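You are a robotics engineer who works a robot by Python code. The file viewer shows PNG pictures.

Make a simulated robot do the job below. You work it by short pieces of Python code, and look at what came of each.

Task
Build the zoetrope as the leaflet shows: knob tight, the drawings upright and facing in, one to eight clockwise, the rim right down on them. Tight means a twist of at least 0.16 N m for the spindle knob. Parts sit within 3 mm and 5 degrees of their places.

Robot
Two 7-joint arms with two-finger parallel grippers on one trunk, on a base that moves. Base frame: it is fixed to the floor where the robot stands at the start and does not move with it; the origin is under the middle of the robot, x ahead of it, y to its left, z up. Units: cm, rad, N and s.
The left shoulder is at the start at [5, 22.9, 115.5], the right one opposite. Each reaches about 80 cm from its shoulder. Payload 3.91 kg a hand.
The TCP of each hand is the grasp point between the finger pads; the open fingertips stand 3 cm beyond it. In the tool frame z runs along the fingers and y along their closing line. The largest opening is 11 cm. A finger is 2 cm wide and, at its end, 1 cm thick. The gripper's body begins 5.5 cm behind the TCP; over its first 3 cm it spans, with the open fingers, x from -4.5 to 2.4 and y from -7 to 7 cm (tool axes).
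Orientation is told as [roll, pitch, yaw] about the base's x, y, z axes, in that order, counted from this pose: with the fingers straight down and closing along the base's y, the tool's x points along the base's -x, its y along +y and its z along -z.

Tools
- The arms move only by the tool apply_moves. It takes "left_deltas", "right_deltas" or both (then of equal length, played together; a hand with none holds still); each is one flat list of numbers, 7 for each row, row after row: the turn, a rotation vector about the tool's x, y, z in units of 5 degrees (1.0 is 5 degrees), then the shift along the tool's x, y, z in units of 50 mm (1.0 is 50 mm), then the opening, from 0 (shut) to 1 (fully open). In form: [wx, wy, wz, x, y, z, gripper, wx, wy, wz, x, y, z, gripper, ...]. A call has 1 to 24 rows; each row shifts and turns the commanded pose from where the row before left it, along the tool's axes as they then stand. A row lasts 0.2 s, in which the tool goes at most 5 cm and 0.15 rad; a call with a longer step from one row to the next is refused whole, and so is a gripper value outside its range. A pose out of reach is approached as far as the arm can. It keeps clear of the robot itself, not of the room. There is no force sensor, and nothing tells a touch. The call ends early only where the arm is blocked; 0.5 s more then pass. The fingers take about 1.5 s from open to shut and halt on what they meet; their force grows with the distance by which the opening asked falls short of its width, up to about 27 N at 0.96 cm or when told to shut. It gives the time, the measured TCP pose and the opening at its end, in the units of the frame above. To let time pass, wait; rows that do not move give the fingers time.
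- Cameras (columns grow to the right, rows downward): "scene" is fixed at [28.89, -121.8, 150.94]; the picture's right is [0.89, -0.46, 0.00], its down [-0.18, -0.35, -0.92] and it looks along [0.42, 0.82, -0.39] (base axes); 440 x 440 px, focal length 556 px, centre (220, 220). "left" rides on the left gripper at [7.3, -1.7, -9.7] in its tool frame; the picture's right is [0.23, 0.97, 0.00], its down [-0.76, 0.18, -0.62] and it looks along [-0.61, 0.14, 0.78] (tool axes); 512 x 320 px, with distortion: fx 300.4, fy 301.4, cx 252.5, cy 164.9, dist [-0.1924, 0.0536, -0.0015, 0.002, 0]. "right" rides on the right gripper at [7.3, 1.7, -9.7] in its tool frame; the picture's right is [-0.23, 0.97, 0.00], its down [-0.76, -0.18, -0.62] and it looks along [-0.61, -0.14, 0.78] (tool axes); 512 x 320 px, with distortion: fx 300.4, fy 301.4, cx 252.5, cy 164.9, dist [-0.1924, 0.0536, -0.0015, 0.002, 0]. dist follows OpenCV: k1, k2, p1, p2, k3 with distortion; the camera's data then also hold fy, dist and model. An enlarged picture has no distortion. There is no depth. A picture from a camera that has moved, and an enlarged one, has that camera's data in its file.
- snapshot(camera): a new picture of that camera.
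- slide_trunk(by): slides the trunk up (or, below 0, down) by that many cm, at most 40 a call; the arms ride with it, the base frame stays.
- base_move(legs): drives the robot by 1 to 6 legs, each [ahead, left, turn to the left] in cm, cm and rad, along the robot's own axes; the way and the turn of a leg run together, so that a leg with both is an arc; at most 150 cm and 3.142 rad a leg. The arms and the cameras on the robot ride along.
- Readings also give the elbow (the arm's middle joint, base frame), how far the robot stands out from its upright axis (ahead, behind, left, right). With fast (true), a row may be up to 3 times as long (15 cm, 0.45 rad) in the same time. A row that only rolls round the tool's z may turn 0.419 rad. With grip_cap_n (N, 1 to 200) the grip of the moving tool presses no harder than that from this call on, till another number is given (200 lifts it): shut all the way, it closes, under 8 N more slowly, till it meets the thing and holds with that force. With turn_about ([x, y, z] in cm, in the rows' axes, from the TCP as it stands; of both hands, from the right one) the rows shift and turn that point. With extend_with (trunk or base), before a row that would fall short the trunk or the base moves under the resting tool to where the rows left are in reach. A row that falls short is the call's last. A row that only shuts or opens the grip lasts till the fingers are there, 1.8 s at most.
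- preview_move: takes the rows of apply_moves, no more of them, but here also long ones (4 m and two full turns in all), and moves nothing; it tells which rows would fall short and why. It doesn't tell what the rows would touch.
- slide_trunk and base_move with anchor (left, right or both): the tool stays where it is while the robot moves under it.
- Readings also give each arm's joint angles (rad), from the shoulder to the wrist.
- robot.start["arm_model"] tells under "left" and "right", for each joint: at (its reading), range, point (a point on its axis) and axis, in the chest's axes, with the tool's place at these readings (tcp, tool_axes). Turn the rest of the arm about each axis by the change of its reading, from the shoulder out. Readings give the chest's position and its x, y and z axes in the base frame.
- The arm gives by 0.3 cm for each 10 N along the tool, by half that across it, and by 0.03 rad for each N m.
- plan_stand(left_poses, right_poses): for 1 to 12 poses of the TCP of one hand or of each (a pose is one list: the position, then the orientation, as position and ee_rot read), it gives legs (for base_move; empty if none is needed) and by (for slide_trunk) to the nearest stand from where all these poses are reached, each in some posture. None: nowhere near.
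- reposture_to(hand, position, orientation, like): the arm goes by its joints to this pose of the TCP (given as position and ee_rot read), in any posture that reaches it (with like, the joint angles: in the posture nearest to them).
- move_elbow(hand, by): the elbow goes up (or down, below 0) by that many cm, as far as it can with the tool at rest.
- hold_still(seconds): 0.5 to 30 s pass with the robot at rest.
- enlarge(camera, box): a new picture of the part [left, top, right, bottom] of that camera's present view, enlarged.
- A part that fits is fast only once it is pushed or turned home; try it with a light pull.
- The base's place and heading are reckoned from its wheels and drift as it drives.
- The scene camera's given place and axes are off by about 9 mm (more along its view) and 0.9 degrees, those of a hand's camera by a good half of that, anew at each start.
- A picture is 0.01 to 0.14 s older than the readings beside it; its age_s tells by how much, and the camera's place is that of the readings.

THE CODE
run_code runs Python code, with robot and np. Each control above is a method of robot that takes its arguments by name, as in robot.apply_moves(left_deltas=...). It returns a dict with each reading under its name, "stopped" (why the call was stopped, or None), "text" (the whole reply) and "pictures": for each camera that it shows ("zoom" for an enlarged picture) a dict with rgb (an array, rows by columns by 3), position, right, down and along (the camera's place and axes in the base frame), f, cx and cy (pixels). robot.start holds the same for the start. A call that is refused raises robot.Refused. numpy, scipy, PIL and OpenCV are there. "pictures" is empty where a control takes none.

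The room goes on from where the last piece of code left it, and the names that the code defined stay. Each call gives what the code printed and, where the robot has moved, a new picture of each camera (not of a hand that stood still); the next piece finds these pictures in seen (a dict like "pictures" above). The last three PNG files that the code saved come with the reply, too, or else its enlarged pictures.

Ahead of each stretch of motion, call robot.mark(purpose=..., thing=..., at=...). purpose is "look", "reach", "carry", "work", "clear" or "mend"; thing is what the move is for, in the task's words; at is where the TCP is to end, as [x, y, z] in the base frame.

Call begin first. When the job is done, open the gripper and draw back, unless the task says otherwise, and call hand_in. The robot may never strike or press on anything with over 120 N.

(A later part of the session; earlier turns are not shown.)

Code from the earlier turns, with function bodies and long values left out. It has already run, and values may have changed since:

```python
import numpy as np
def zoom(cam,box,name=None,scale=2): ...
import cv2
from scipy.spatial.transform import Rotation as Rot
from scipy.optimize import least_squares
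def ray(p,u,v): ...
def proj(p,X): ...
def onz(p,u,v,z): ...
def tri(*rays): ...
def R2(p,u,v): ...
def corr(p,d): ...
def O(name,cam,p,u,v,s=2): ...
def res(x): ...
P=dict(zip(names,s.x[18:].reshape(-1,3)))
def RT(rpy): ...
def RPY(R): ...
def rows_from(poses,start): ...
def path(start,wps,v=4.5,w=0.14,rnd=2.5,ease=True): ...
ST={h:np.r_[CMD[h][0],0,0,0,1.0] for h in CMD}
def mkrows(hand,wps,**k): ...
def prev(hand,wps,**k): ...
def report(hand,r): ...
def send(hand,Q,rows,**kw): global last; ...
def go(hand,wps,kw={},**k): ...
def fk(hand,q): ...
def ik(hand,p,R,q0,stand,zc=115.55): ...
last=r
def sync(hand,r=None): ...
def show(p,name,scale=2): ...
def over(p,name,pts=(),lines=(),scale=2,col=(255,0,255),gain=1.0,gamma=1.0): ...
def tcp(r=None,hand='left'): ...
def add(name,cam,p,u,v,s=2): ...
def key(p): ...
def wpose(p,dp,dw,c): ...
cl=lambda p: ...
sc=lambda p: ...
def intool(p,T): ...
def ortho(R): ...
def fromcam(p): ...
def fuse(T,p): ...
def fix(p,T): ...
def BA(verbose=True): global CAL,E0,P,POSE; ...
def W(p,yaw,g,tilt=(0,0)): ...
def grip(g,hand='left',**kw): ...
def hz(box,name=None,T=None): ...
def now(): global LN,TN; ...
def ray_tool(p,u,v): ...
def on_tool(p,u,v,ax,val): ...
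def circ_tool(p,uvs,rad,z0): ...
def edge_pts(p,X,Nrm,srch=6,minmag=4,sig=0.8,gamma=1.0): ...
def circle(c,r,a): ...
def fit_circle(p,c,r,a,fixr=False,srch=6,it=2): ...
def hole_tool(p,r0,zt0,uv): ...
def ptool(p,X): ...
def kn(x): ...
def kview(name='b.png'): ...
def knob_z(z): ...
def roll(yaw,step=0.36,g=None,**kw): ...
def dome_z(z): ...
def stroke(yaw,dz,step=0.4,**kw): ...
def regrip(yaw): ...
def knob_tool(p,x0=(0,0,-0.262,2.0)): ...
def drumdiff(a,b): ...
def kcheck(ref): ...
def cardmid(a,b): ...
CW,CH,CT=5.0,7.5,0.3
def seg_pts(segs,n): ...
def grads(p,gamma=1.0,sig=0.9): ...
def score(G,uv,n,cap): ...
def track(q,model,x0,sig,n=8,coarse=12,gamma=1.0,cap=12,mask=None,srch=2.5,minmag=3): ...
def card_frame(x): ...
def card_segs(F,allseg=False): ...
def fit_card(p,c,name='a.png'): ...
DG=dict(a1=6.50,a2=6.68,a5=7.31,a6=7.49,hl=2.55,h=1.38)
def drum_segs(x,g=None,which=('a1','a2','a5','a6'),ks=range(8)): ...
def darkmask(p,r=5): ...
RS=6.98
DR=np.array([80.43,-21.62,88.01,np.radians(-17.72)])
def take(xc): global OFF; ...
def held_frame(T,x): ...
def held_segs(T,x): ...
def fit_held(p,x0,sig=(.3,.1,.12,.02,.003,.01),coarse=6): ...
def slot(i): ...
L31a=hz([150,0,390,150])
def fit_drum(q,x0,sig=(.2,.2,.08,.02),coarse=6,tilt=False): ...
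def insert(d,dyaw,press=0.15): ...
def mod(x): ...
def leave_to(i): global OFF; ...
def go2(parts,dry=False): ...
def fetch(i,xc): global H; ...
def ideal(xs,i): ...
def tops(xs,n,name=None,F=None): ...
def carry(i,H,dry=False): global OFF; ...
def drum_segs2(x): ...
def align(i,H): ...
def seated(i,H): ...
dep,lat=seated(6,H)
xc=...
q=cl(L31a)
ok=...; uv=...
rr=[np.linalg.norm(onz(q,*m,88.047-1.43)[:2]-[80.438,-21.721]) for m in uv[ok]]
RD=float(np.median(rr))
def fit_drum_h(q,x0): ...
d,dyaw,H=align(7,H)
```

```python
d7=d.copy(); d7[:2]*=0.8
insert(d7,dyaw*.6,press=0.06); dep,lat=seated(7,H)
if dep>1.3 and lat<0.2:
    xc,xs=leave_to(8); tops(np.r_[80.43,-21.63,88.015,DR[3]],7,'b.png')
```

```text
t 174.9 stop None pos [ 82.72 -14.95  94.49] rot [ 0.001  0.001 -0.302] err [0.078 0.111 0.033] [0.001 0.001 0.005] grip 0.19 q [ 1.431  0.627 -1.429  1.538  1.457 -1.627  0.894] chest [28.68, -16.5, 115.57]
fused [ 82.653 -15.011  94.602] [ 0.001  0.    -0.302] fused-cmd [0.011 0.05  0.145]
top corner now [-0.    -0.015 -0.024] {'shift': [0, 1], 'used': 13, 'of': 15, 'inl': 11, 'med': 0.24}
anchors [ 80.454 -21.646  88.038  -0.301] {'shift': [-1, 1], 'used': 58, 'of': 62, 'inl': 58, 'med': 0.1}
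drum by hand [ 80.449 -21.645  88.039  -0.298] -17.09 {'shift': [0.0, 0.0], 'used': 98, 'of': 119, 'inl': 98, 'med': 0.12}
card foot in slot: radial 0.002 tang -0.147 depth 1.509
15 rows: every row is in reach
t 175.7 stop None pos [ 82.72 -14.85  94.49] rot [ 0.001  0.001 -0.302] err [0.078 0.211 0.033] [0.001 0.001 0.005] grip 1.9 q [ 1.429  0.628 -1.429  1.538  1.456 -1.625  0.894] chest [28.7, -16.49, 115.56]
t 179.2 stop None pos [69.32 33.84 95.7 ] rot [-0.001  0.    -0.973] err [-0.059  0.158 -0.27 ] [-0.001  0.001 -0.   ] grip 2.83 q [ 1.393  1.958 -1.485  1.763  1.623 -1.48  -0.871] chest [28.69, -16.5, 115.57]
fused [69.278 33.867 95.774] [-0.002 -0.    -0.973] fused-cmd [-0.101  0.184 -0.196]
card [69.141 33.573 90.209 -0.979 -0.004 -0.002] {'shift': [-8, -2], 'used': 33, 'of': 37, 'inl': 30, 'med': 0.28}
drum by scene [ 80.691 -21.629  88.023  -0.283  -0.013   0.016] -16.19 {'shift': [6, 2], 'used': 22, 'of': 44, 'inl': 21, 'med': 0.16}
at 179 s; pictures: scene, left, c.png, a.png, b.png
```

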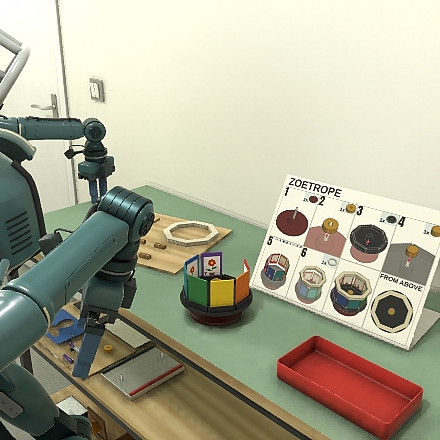

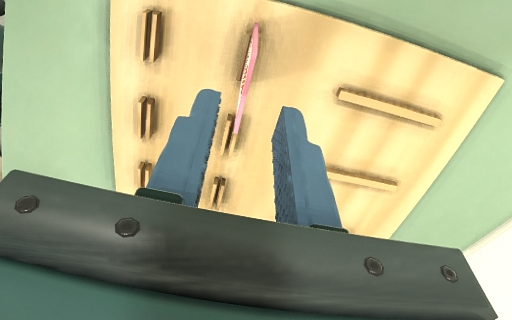

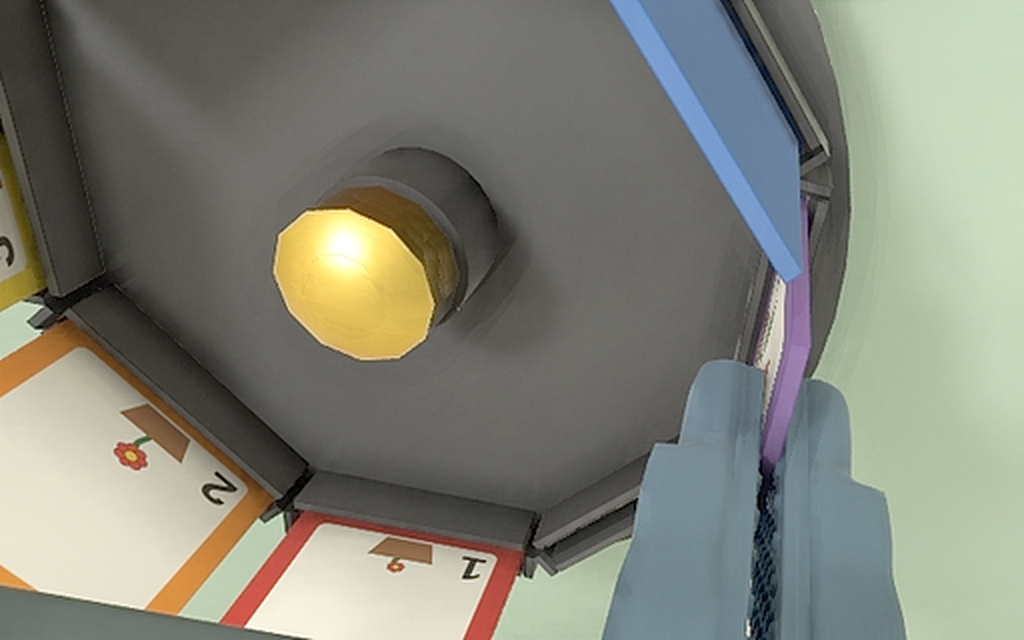

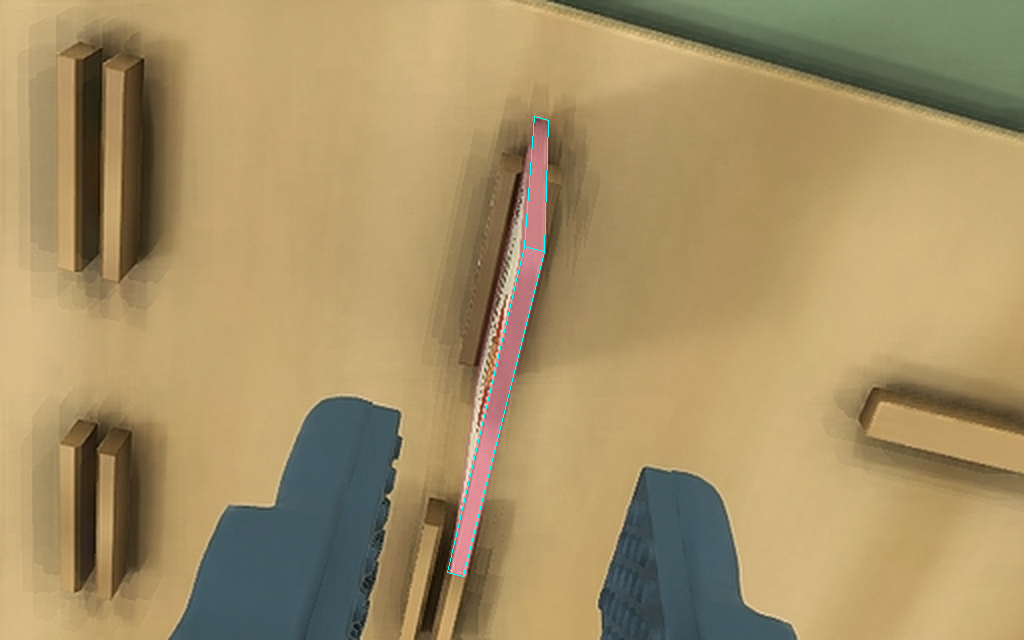

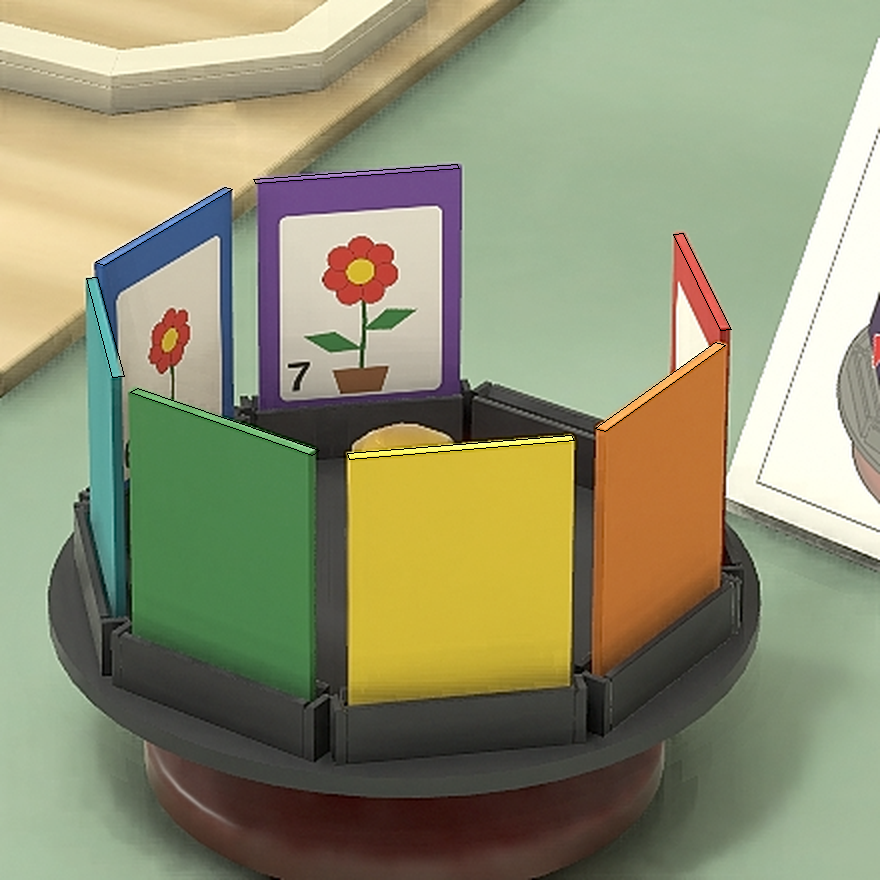

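```python
DR[3]=np.radians(-17.35)
d,dyaw,H=fetch(8,xc)
```

```text
t 180.3 stop None pos [69.22 33.49 90.79] rot [-0.004  0.002 -0.979] err [-0.022  0.102 -0.206] [-0.001  0.004  0.   ] grip 1.82 q [ 1.398  1.934 -1.644  1.761  1.588 -1.332 -0.859] chest [28.72, -16.38, 115.59]
t 181.7 stop None pos [69.06 33.53 90.78] rot [-0.001  0.    -0.976] err [-0.182  0.142 -0.216] [-0.001  0.001  0.003] grip 0.18 q [ 1.396  1.937 -1.644  1.763  1.587 -1.328 -0.86 ] chest [28.72, -16.38, 115.59]
fused [69.064 33.543 90.851] [-0.     0.001 -0.977] fused-cmd [-0.178  0.155 -0.145]
held [ 0.075 -0.017  0.679 -0.007 -0.001 -0.001] {'shift': [1, -6], 'used': 30, 'of': 34, 'inl': 29, 'med': 0.1} bottom centre in tool [0.064 0.035 8.178]
20 rows: every row is in reach
t 186.2 stop None pos [ 86.74 -18.32  97.17] rot [-0.002  0.003 -1.084] err [-0.01   0.195 -0.039] [0.002 0.003 0.004] grip 0.18 q [ 1.47   0.456 -1.379  1.253  1.44  -1.684 -0.005] chest [28.72, -16.44, 115.51]
fused [ 86.766 -18.316  97.106] [-0.001  0.003 -1.084] fused-cmd [ 0.016  0.199 -0.103]
top corner now [-0.003 -0.007  0.   ] {'shift': [0, 0], 'used': 14, 'of': 15, 'inl': 12, 'med': 0.09}
anchors [ 80.547 -21.517  88.013  -0.304] {'shift': [3, -1], 'used': 64, 'of': 67, 'inl': 60, 'med': 0.16}
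drum by hand [ 80.548 -21.522  87.993  -0.305] -17.49 {'shift': [0.0, 0.0], 'used': 107, 'of': 143, 'inl': 107, 'med': 0.22}
to slot: radial -0.005 tang -0.062 dz -0.935 dyaw -0.0062 card axis [-0.001  0.001 -1.   ]
at 186 s; pictures: scene, left, c.png, a.png, b.png
```

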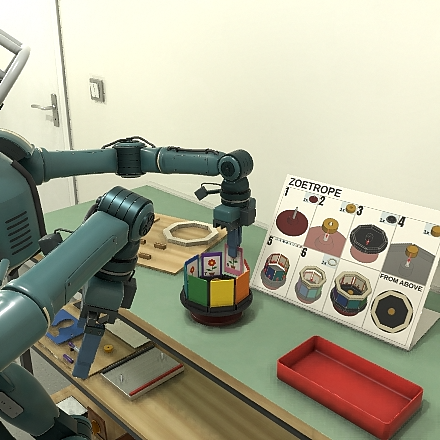

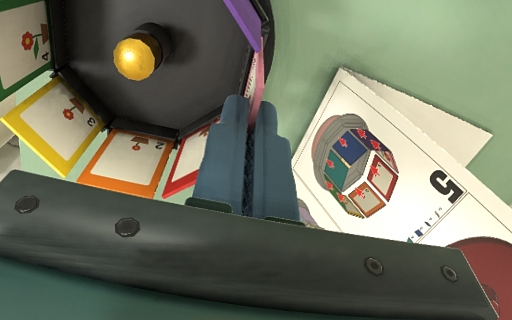

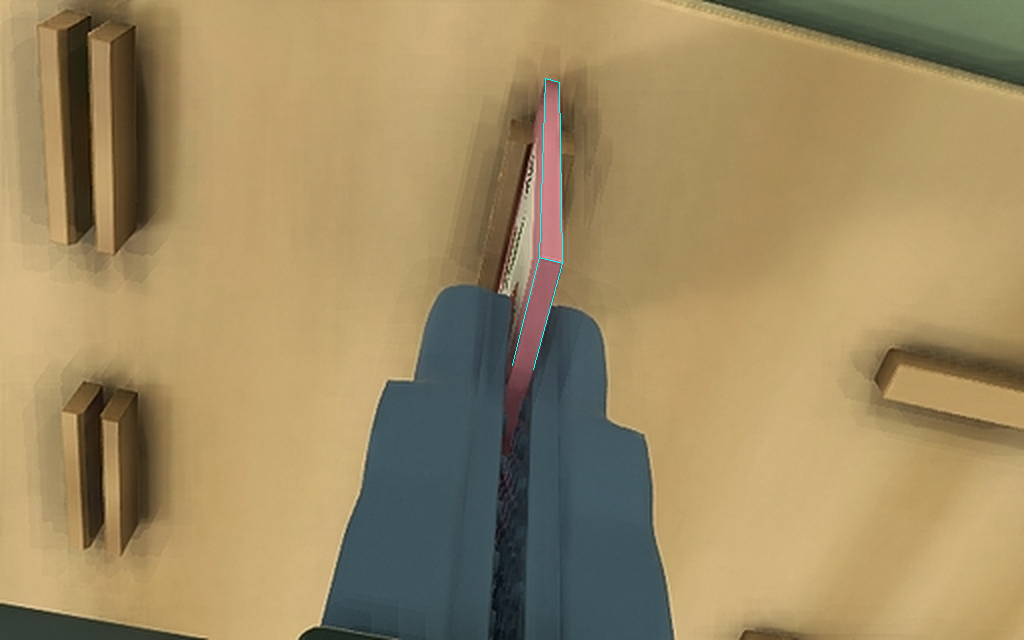

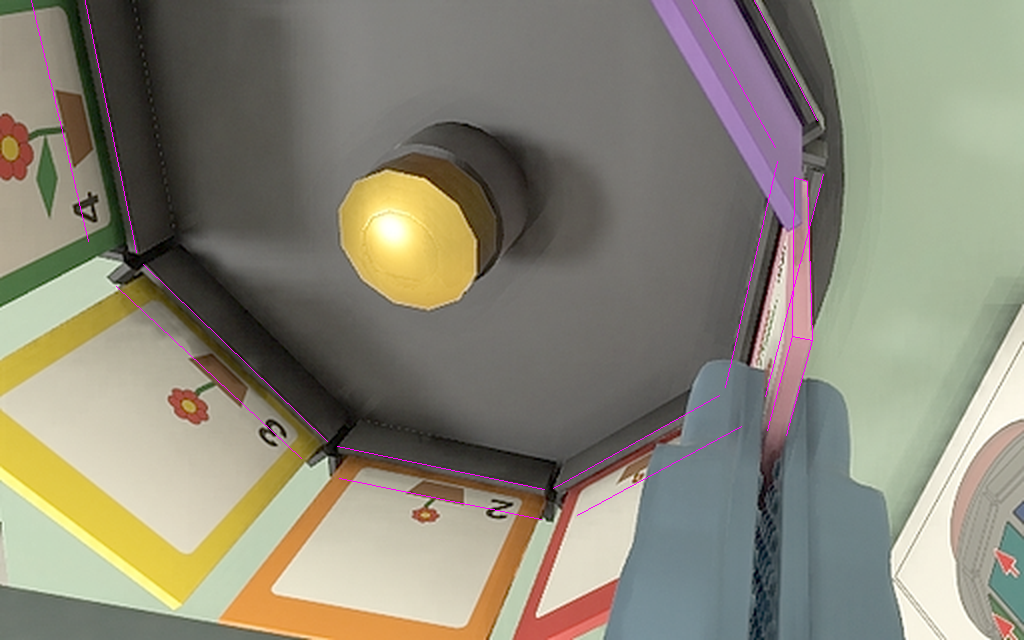

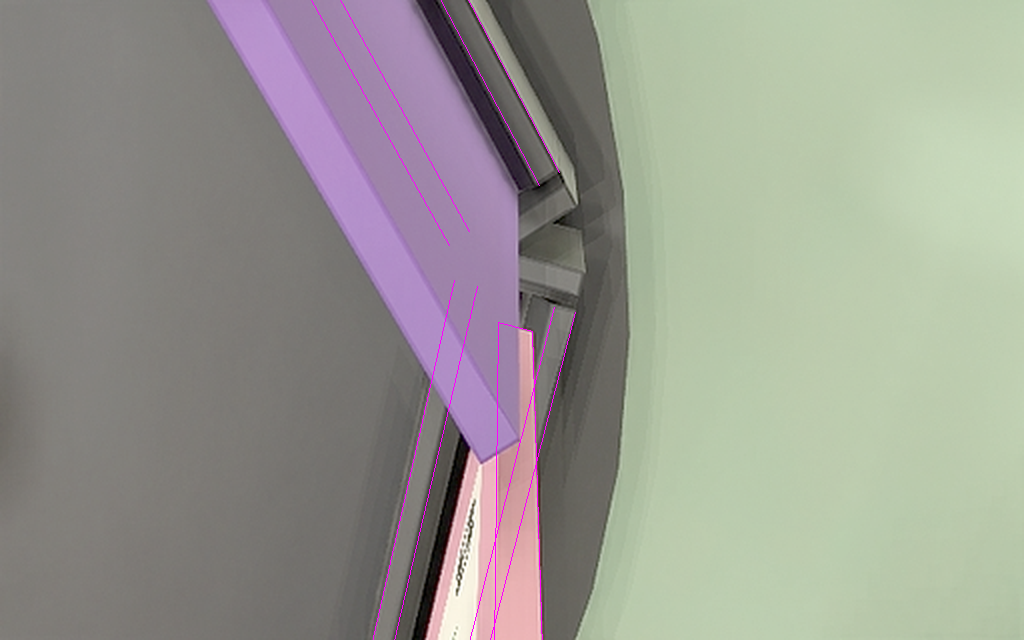

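```python
insert(d,dyaw*.6,press=0.08); dep,lat=seated(8,H)
ri=np.array([P[n] for n in P if n.startswith('ri_')]); ro=np.array([P[n] for n in P if n.startswith('ro_')])
s=least_squares(lambda x:np.r_[np.hypot(*(ri[:,:2]-x[:2]).T)-x[2],np.hypot(*(ro[:,:2]-x[:2]).T)-x[3]],[93,20,6.6,8.4]); RC=s.x[:2]
AI,AO=s.x[2:]*np.cos(np.pi/8); ang=np.angle(np.mean(np.exp(8j*np.arctan2(*(np.r_[ri,ro][:,:2]-RC).T[::-1]))))/8+np.pi/8
ang=ang+np.round((np.radians(-146)-ang)/(np.pi/4))*np.pi/4
print('rim',RC,AI,AO,np.degrees(ang),ri[:,2].mean())
if dep>1.3 and lat<0.2:
    g=RC+(AI+AO)/2*np.array([np.cos(ang),np.sin(ang)]); yr=ang+np.pi/2; c=ST['left'].copy(); OFF=np.array([-0.05,0.12,-0.03])
    wp=[(np.r_[c[:2],100.3],[0,0,c[5]],0.17),W([87,0,100.3],(c[5]+yr)/2,0.28),W([g[0],g[1]-1.5,96.5],yr,0.36),W([*g,92.5],yr,0.36)]
    r=prev('left',wp,rnd=2.0)
    robot.mark(purpose='clear',thing='card 8',at=[float(c[0]),float(c[1]),100.3]); grip(0.17)
    robot.mark(purpose='reach',thing='rim',at=[float(g[0]),float(g[1]),85.9]); go('left',wp,rnd=2.0); now()
    LR=hz([190,0,490,187],'a.png'); tops(np.r_[80.43,-21.63,88.015,DR[3]],8,'b.png')
```

```text
t 187.6 stop None pos [ 86.7  -18.42  94.74] rot [-0.002  0.001 -1.093] err [-0.074  0.152 -0.024] [-0.     0.002 -0.001] grip 0.18 q [ 1.431  0.452 -1.389  1.246  1.414 -1.646 -0.019] chest [28.73, -16.44, 115.51]
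fused [ 86.691 -18.511  94.696] [-0.002  0.001 -1.093] fused-cmd [-0.083  0.062 -0.068]
top corner now [0.    0.001 0.082] {'shift': [2, -4], 'used': 9, 'of': 15, 'inl': 8, 'med': 0.15}
anchors [ 80.445 -21.656  87.95   -0.306] {'shift': [1, 0], 'used': 62, 'of': 66, 'inl': 55, 'med': 0.12}
drum by hand [ 80.446 -21.657  87.937  -0.303] -17.35 {'shift': [0.0, 0.0], 'used': 94, 'of': 115, 'inl': 94, 'med': 0.22}
card foot in slot: radial 0.001 tang -0.040 depth 1.502
rim [93.043 20.091] 6.14164956233324 7.805366252556369 -146.08541665071226 84.05340512088308
11 rows: every row is in reach
t 188.2 stop None pos [ 86.7  -18.42  94.73] rot [-0.002  0.001 -1.093] err [-0.074  0.152 -0.034] [-0.     0.002 -0.001] grip 1.84 q [ 1.429  0.452 -1.389  1.246  1.414 -1.646 -0.019] chest [28.73, -16.43, 115.51]
t 191.0 stop None pos [87.29 16.29 92.33] rot [ 0.     0.004 -0.978] err [-0.016  0.21  -0.2  ] [0.003 0.002 0.001] grip 3.98 q [ 1.272  1.227 -1.306  1.407  1.475 -1.543 -0.515] chest [28.72, -16.49, 115.65]
fused [87.275 16.22  92.351] [-0.     0.004 -0.979] fused-cmd [-0.031  0.14  -0.179]
at 191 s; pictures: scene, left, c.png, a.png, b.png
```

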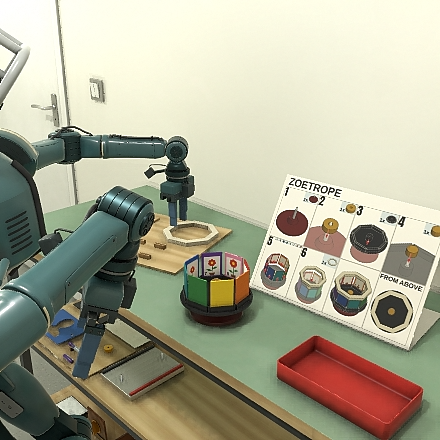

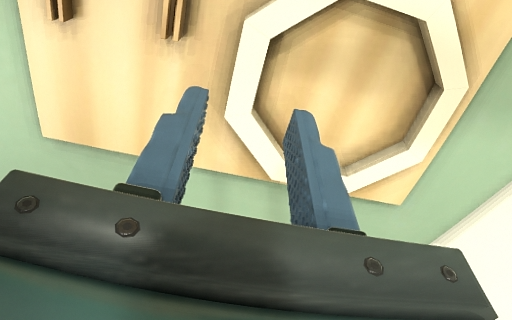

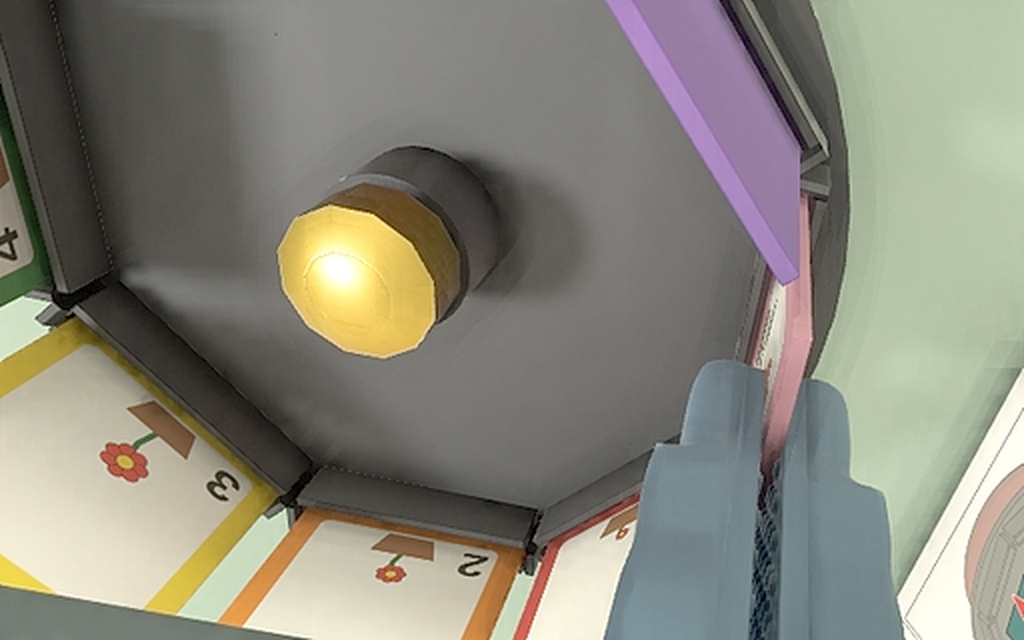

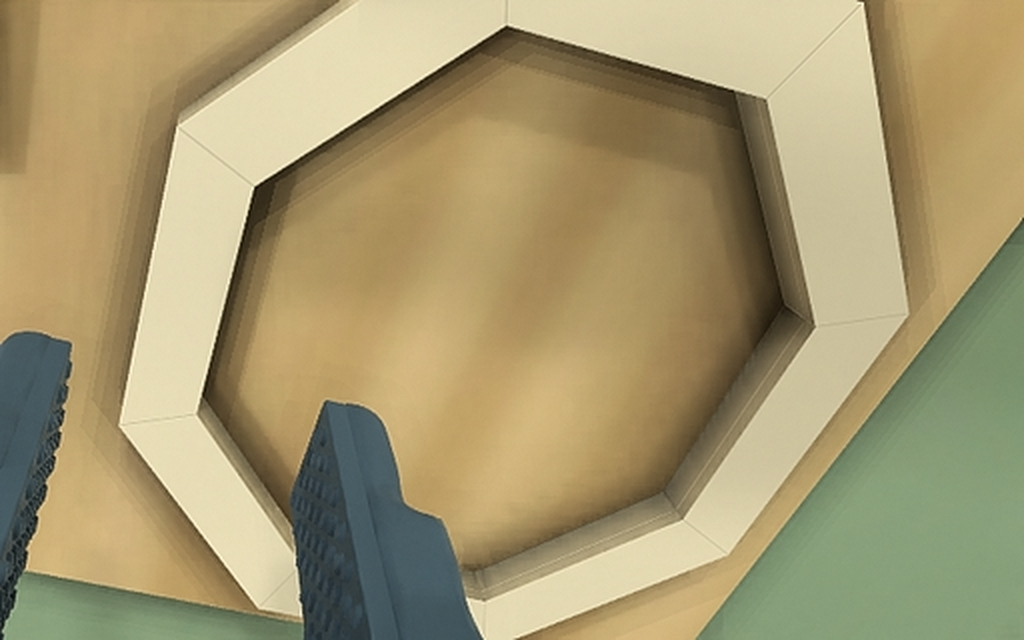

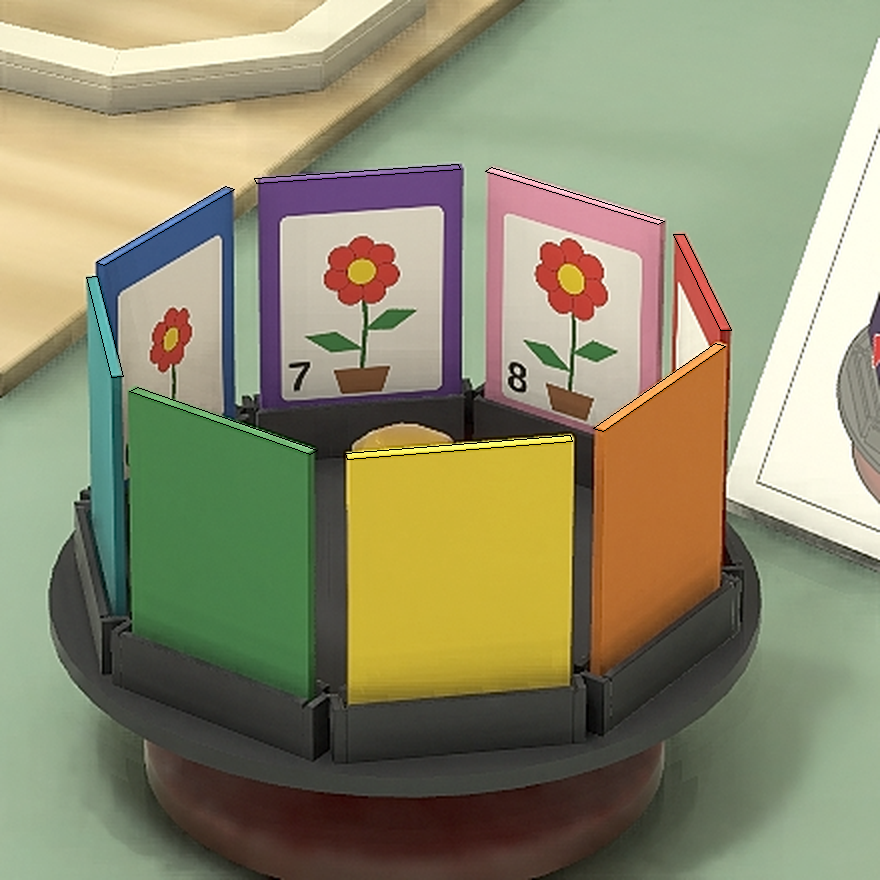

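```python
def rim_segs(x,ai=None,ao=None,dz=0):
    ai=ai or AI; ao=ao or AO
    Rt=Rot.from_rotvec([x[4],x[5],0]).as_matrix() if len(x)>4 else np.eye(3); s=[]
    for A in (ai,ao):
        a=x[3]+np.pi/8+np.arange(9)*np.pi/4; V=np.array(x[:3])+(np.stack([A/np.cos(np.pi/8)*np.cos(a),A/np.cos(np.pi/8)*np.sin(a),0*a-dz],1))@Rt.T
        s+=[(V[j],V[j+1]) for j in range(8)]
    return s
def nomask_blue(p):
    a=p['rgb'].astype(float); bad=((a[...,2]>a[...,0]+15)&(a[...,2]>a[...,1]-3)); bad=cv2.dilate(bad.astype(np.uint8),np.ones((9,9),np.uint8))>0; H_,W_=bad.shape
    def m(X,uv):
        u=uv[:,0].astype(int);v=uv[:,1].astype(int); return (u>3)&(u<W_-3)&(v>3)&(v<H_-3)&~bad[v.clip(0,H_-1),u.clip(0,W_-1)]
    return m
q=cl(LR)
x,info=track(q,lambda x:rim_segs(x[:4],x[4],x[5]),[*RC,84.03,ang,AI,AO],[.3,.3,.07,.02,.03,.03],n=10,coarse=8,cap=25,mask=nomask_blue(q)); print(x,info)
AI,AO=x[4:]; XR=x[:4]; over(q,'b.png',lines=[np.array(s) for s in rim_segs(XR)])
hb,info=track(q,lambda h:[rim_segs(XR,dz=h[0])[j] for j in (2,3)],[1.3],[.3],n=10,coarse=0,srch=4); print('height',hb,info)
g=XR[:2]+(AI+AO)/2*np.array([np.cos(XR[3]),np.sin(XR[3])]); yr=XR[3]+np.pi/2; OFF=TN[0]-ST['left'][:3]; print(g,yr)
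if info['med']<1 and np.linalg.norm(XR[:2]-RC)<0.3:
    go('left',[W([*g,90],yr,0.32),W([*g,XR[2]-1.33+3.17],yr,0.28)],v=2.2,rnd=0.8)
    grip(0,grip_cap_n=27); now(); LR2=hz([190,0,512,200],'a.png'); zoom('scene',[150,195,230,275],'c.png')
```

```text
[92.845 20.024 84.074 -2.544  6.137  7.836] {'shift': [-3, -1], 'used': 126, 'of': 126, 'inl': 126, 'med': 0.08}
height [1.208] {'shift': [0.0, 0.0], 'used': 20, 'of': 20, 'inl': 19, 'med': 0.12}
[87.07  16.091] -0.9728987767763084
t 192.1 stop None pos [87.15 16.13 87.07] rot [ 0.    -0.004 -0.972] err [0.049 0.179 0.978] [-0.003 -0.002  0.001] grip 3.04 q [ 1.236  1.215 -1.414  1.381  1.492 -1.395 -0.515] chest [28.45, -16.57, 115.28]
t 192.9 stop None pos [87.08 16.03 87.31] rot [-0.005 -0.009 -0.972] err [-0.021  0.079  1.218] [-0.01  -0.001  0.001] grip 0.02 q [ 1.236  1.215 -1.412  1.384  1.494 -1.393 -0.51 ] chest [28.46, -16.6, 115.24]
fused [87.051 16.003 87.289] [-0.004 -0.008 -0.972] fused-cmd [-0.05   0.053  1.197]
at 193 s; pictures: scene, left, b.png, a.png, c.png
```

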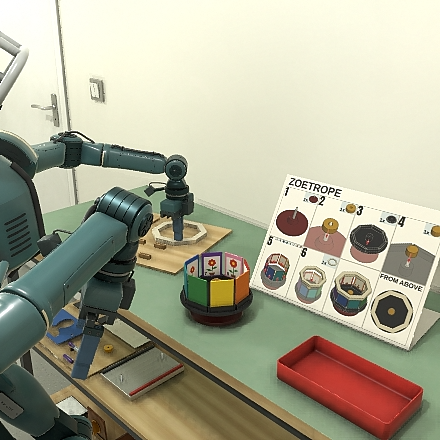

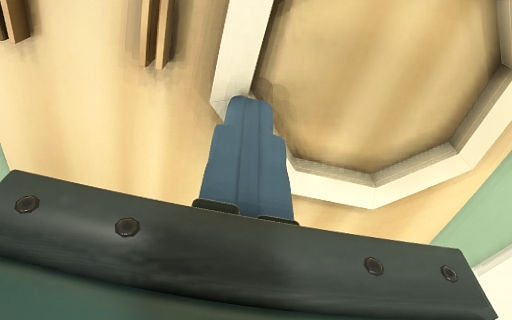

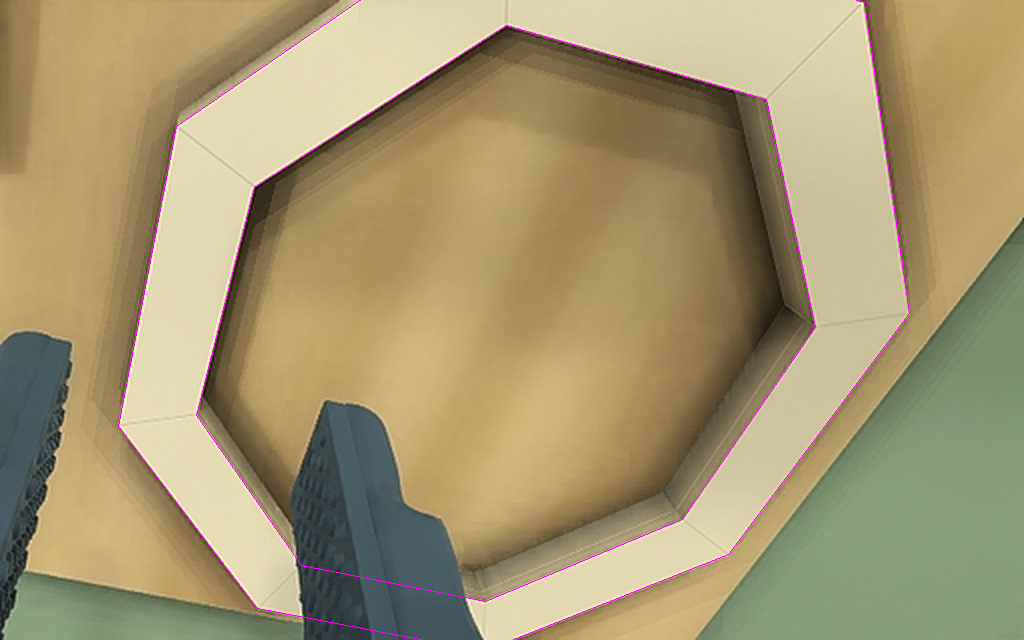

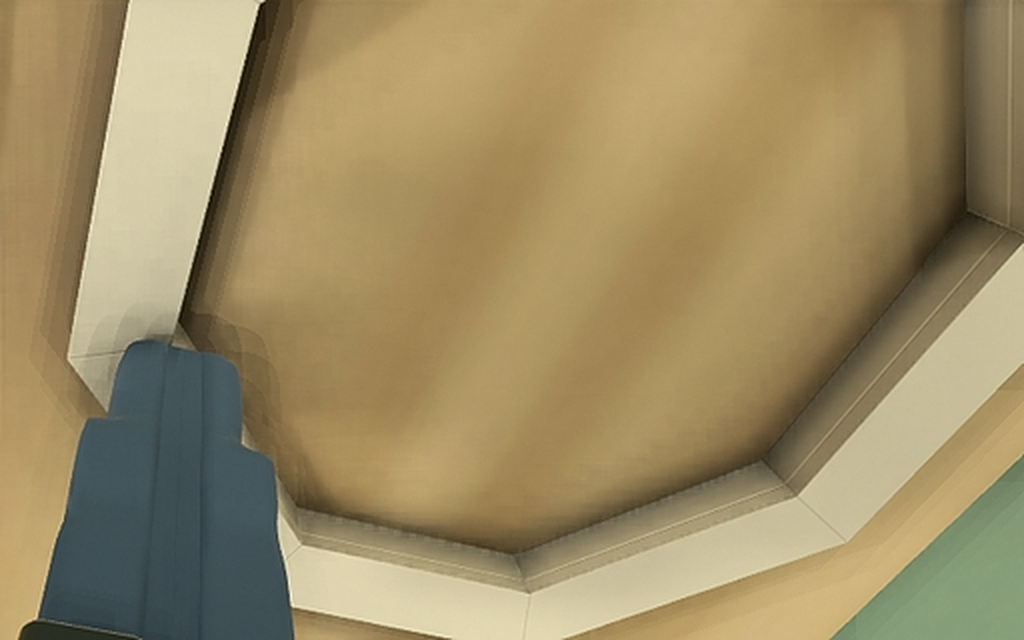

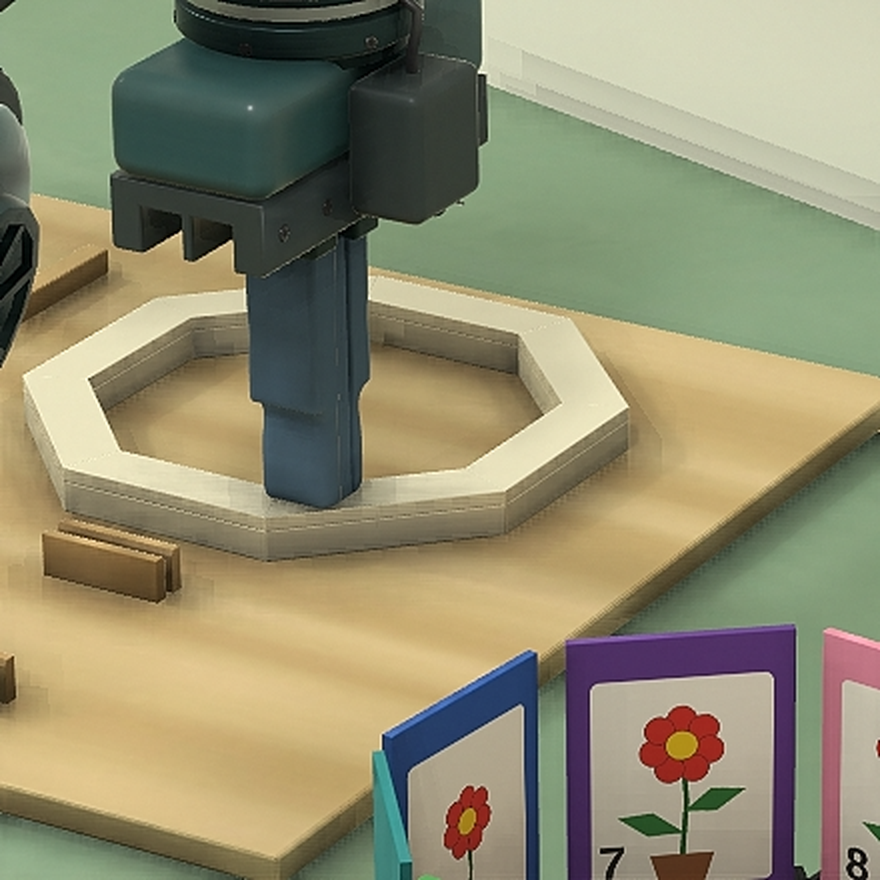

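```python
q=cl(LR2)
pts=[onz(q,u/2,v/2,84.07) for u,v in [(70,358),(299,545),(528,593),(797,497),(846,540)]]; print(np.array(pts))
c0=pts[1][:2]+pts[3][:2]; 
s=least_squares(lambda x:[np.linalg.norm(p[:2]-x)-r for p,r in zip(pts,[AO/.9239,AI/.9239,AI/.9239,AI/.9239,AO/.9239])],[90.5,23.5]); print(s.x,s.fun)
a0=np.arctan2(*(pts[2][:2]-s.x)[::-1])+np.pi/8; a0+=np.round((XR[3]-a0)/(np.pi/4))*np.pi/4
XR2,info=track(q,rim_segs,[*s.x,84.07,a0],[.3,.3,.1,.03],n=10,coarse=6,cap=25,mask=nomask_blue(q)); print(XR2,np.degrees(XR2[3]),info,'moved',XR2-XR)
over(q,'a.png',lines=[np.array(s) for s in rim_segs(XR2)])
F=zoom('scene',[140,195,230,285]); over(sc(F),'b.png',lines=[np.array(s) for s in rim_segs(XR2)])
```

```text
[[85.376 15.092 84.07 ]
 [91.344 15.505 84.07 ]
 [95.594 18.343 84.07 ]
 [96.671 23.378 84.07 ]
 [98.405 23.743 84.07 ]]
[90.127 22.077] [-0.035  0.04  -0.022  0.029 -0.038]
[90.07  22.099 84.129 -2.555] -146.3888680031301 {'shift': [0, 0], 'used': 71, 'of': 72, 'inl': 71, 'med': 0.12} moved [-2.776  2.075  0.055 -0.011]
at 193 s; pictures: a.png, b.png
```

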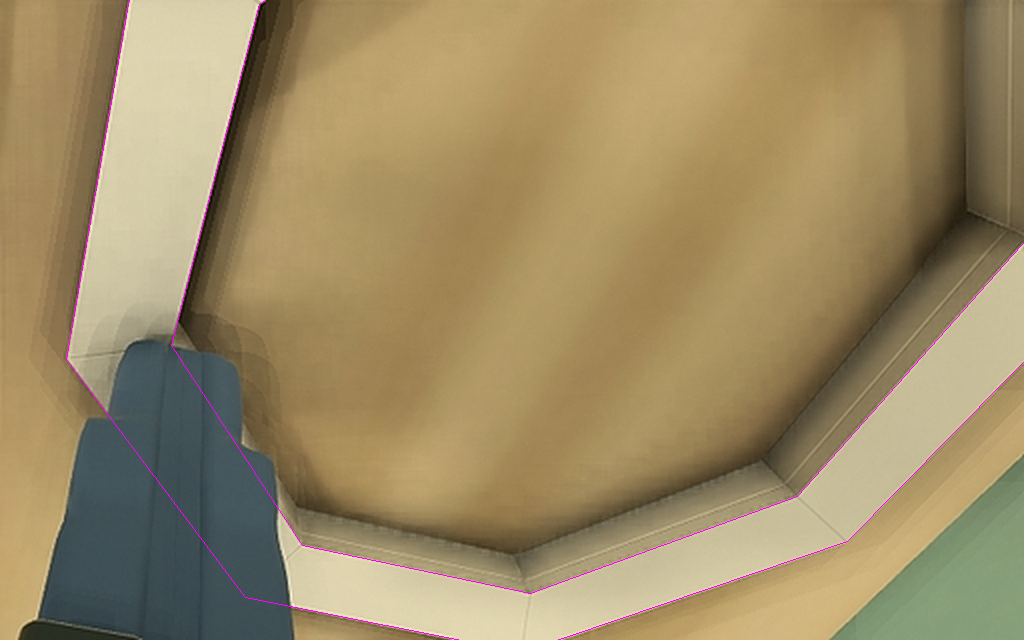

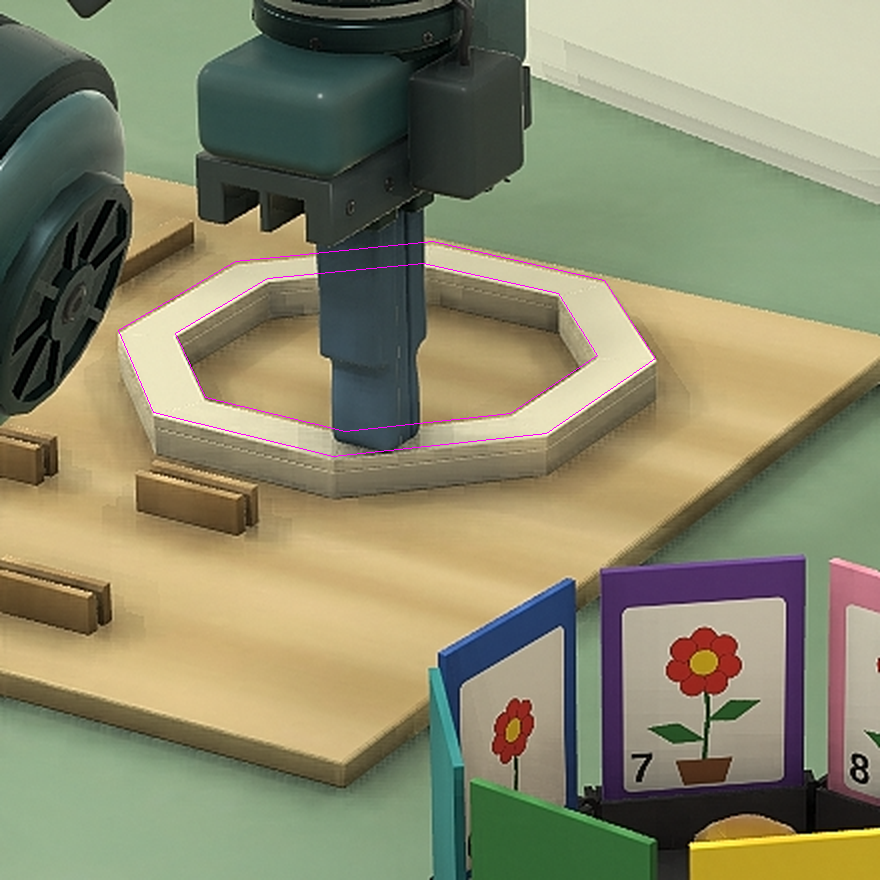

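```python
g=XR2[:2]+(AI+AO)/2*np.array([np.cos(XR2[3]),np.sin(XR2[3])]); yr=XR2[3]+np.pi/2; OFF=np.array([-0.03,0.12,-0.15]); c=ST['left'].copy()
robot.mark(purpose='mend',thing='rim',at=[float(g[0]),float(g[1]),85.9])
go('left',[(c[:3]+[0,0,3.2],[0,0,c[5]],0),W([*g,90.3],yr,0.3)],v=1.6,rnd=0.6)
grip(0.3) if last['left_grip_width']<2.9 else None
now(); LR=hz([190,0,490,187]); q=cl(LR)
XR,info=track(q,rim_segs,[*XR2[:2],84.05,XR2[3]],[.3,.3,.1,.03],n=10,coarse=10,cap=25,mask=nomask_blue(q)); print(XR,np.degrees(XR[3]),info); over(q,'a.png',lines=[np.array(s) for s in rim_segs(XR)])
```

```text
t 194.7 stop None pos [84.12 18.25 90.41] rot [ 0.006  0.001 -0.985] err [-0.161  0.139 -0.04 ] [ 0.004 -0.004 -0.001] grip 3.31 q [ 1.257  1.353 -1.375  1.534  1.504 -1.456 -0.51 ] chest [28.55, -16.39, 115.16]
fused [84.125 18.211 90.417] [ 0.005  0.002 -0.985] fused-cmd [-0.156  0.099 -0.033]
[90.016 22.058 84.095 -2.557] -146.49277564045016 {'shift': [-1, 0], 'used': 113, 'of': 113, 'inl': 113, 'med': 0.17}
at 195 s; pictures: scene, left, a.png
```

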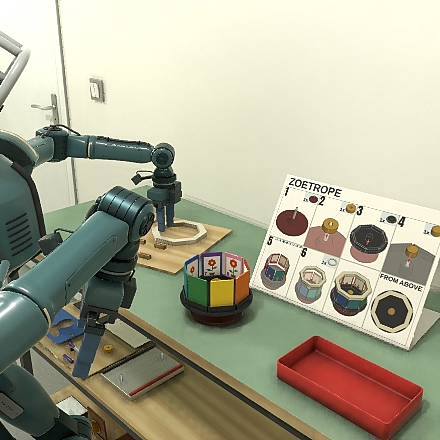

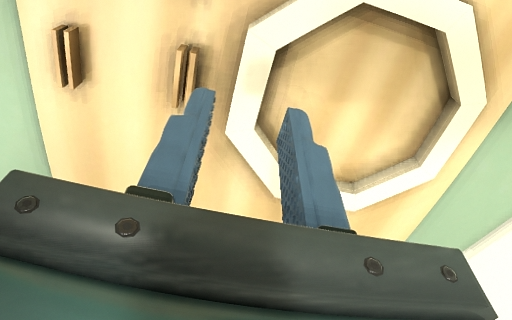

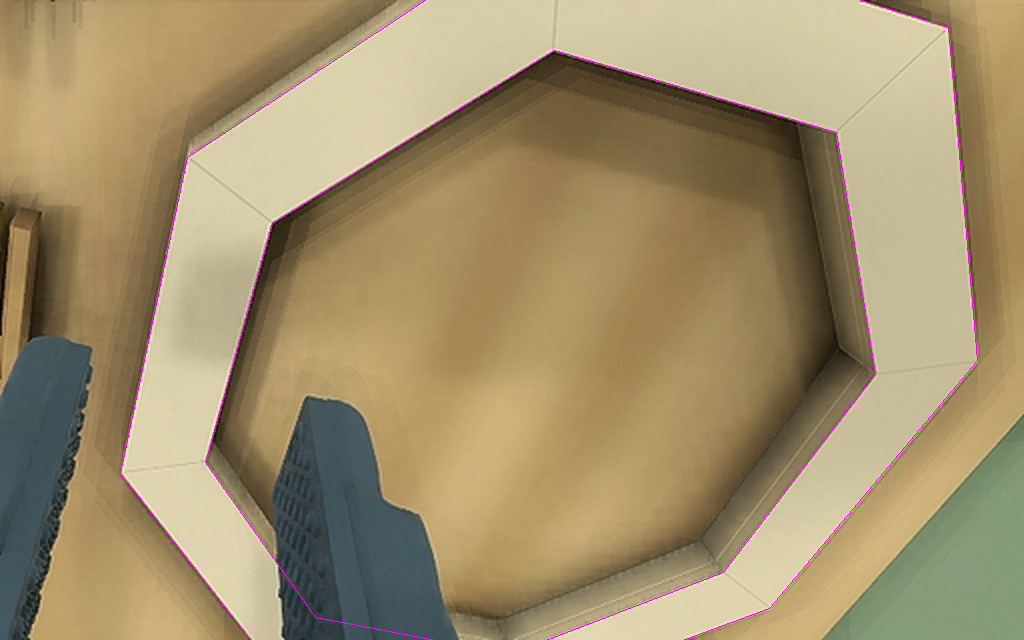

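```python
g=XR[:2]+(AI+AO)/2*np.array([np.cos(XR[3]),np.sin(XR[3])]); yr=XR[3]+np.pi/2; OFF=TN[0]-ST['left'][:3]
robot.mark(purpose='reach',thing='rim',at=[float(g[0]),float(g[1]),86.0])
go('left',[W([*g,88.5],yr,0.29),W([*g,XR[2]+1.93],yr,0.27)],v=1.6,rnd=0.6)
now(); p=hz([190,0,512,200]); q=cl(p)
X_,info=track(q,rim_segs,XR,[.3,.3,.1,.03],n=10,coarse=8,cap=25,mask=nomask_blue(q)); print(X_,info)
if np.linalg.norm(X_[:2]-XR[:2])<0.3 and info['inl']>0.8*info['of'] and TN[0][2]<86.4:
    grip(0,grip_cap_n=27); now()
LR2=hz([190,0,512,200],'a.png'); zoom('scene',[145,195,225,275],'c.png')
```

```text
t 195.8 stop None pos [84.39 18.2  85.92] rot [ 0.004  0.003 -0.985] err [ 0.044  0.098 -0.138] [ 0.005 -0.002  0.001] grip 3.02 q [ 1.173  1.318 -1.403  1.489  1.487 -1.346 -0.517] chest [28.55, -16.39, 115.16]
fused [84.351 18.207 85.905] [ 0.004  0.002 -0.985] fused-cmd [ 0.005  0.105 -0.153]
[90.074 22.135 84.042 -2.556] {'shift': [3, -1], 'used': 81, 'of': 81, 'inl': 81, 'med': 0.16}
t 196.8 stop None pos [84.38 18.22 85.93] rot [ 0.004  0.003 -0.985] err [ 0.034  0.118 -0.128] [ 0.005 -0.002  0.001] grip 1.66 q [ 1.173  1.318 -1.403  1.489  1.487 -1.346 -0.517] chest [28.55, -16.38, 115.16]
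fused [84.341 18.222 85.915] [ 0.004  0.002 -0.985] fused-cmd [-0.005  0.12  -0.143]
at 197 s; pictures: scene, left, a.png, c.png
```

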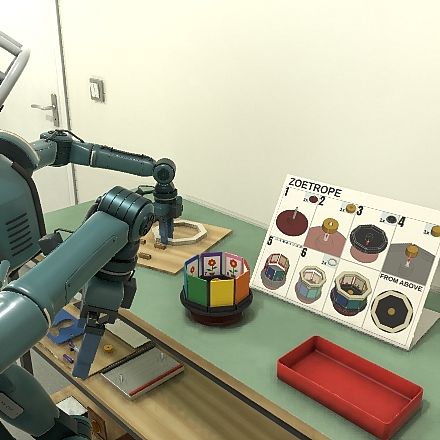

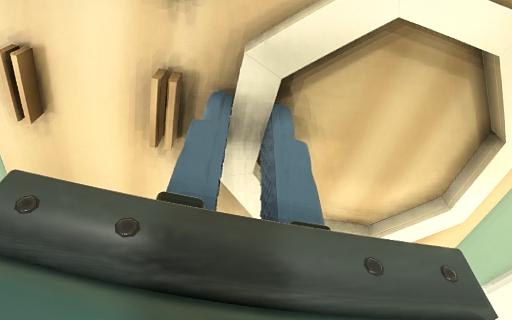

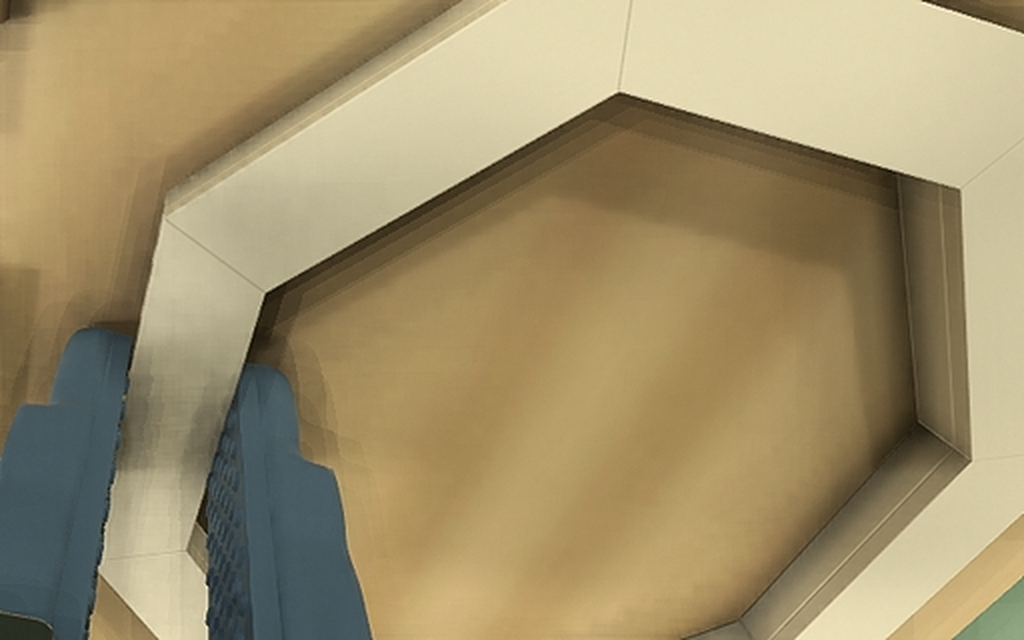

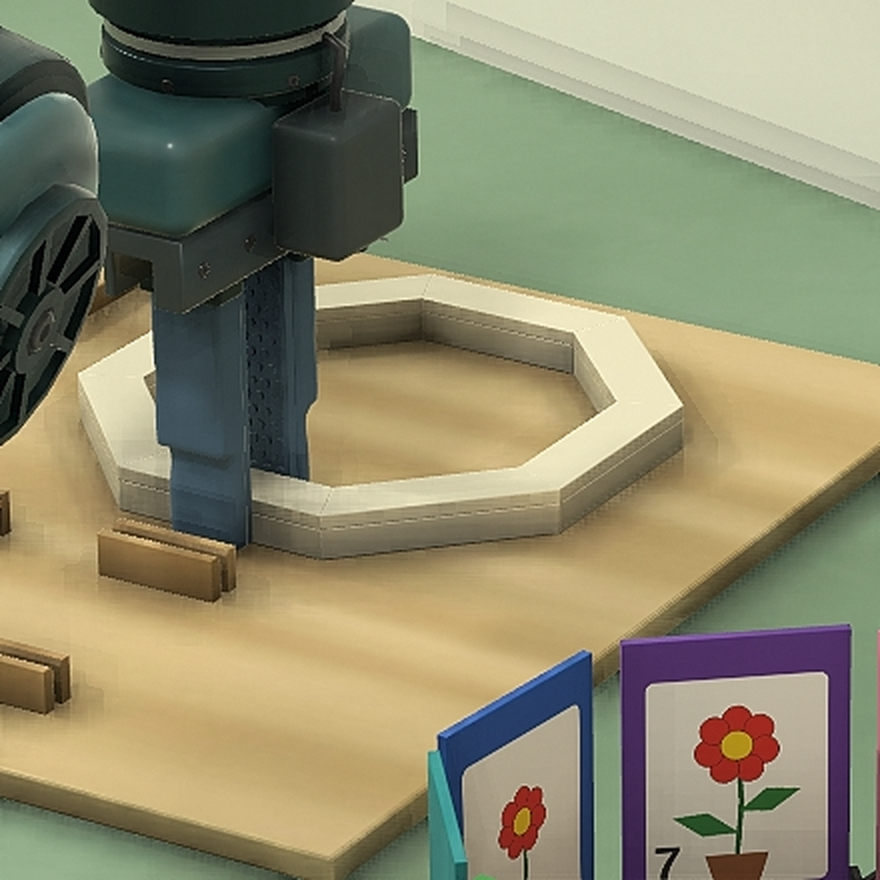

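```python
def rim_in_tool(p,x0,coarse=8):
    q=cl(p); T=p['T']
    def mod(x):
        Rr=T[1]@Rot.from_rotvec(x[3:6]).as_matrix(); o=T[0]+T[1]@x[:3]; s=[]
        for A in (AI,AO):
            a=np.pi/8+np.arange(9)*np.pi/4; V=o+np.stack([A/np.cos(np.pi/8)*np.cos(a),A/np.cos(np.pi/8)*np.sin(a),0*a],1)@Rr.T
            s+=[(V[j],V[j+1]) for j in range(8)]
        return s
    x,info=track(q,mod,x0,[.2,.2,.15,.03,.02,.02],n=10,coarse=coarse,cap=25,mask=nomask_blue(q),srch=3.5); print('rim in tool',np.round(x,4).tolist(),info); return x,mod(x)
HR,sg=rim_in_tool(LR2,[0,6.98,1.87,0,0,0]); HR0=HR.copy()
al=DR[3]-3*np.pi/4; yw=al+np.pi/2; OFF=np.array([-0.08,0.1,0.02]); t=DR[:2]-(RT([0,0,yw])@HR[:3])[:2]; zh=94.09+1.5+1.25+HR[2]
c=ST['left'].copy()
wp=[(c[:3]+[0,0,6],[0,0,c[5]],0),W([80,0,102],-1.03,0),W([t[0]+.3,t[1]+2,101.5],yw,0),W([*t,zh],yw,0)]
r=prev('left',wp,v=4)
robot.mark(purpose='carry',thing='rim',at=[float(t[0]),float(t[1]),96.3])
go('left',wp,v=4); now(); LR3=hz([190,0,512,200]); HR,sg=rim_in_tool(LR3,HR0)
over(cl(LR3),'a.png',lines=[np.array(s) for s in sg]); FR=zoom('scene',[170,230,265,325]); over(sc(FR),'b.png',lines=[np.array(s) for s in sg])
```

```text
rim in tool [0.0812, 6.9831, 1.9219, -0.0007, -0.0005, -0.0013] {'shift': [1, -3], 'used': 65, 'of': 65, 'inl': 65, 'med': 0.06}
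15 rows: every row is in reach
t 200.3 stop None pos [ 74.41 -25.04  98.85] rot [-0.004  0.004 -1.081] err [ 0.048 -0.007  0.108] [0.002 0.005 0.007] grip 1.66 q [ 1.478  0.374 -1.377  1.616  1.494 -1.735  0.442] chest [28.58, -16.47, 115.54]
fused [ 74.352 -25.104  98.873] [-0.004  0.004 -1.082] fused-cmd [-0.011 -0.071  0.131]
rim in tool [0.0751, 6.9801, 1.9196, -0.0003, -0.0014, -0.0021] {'shift': [0, 0], 'used': 69, 'of': 70, 'inl': 67, 'med': 0.11}
at 200 s; pictures: scene, left, a.png, b.png
```

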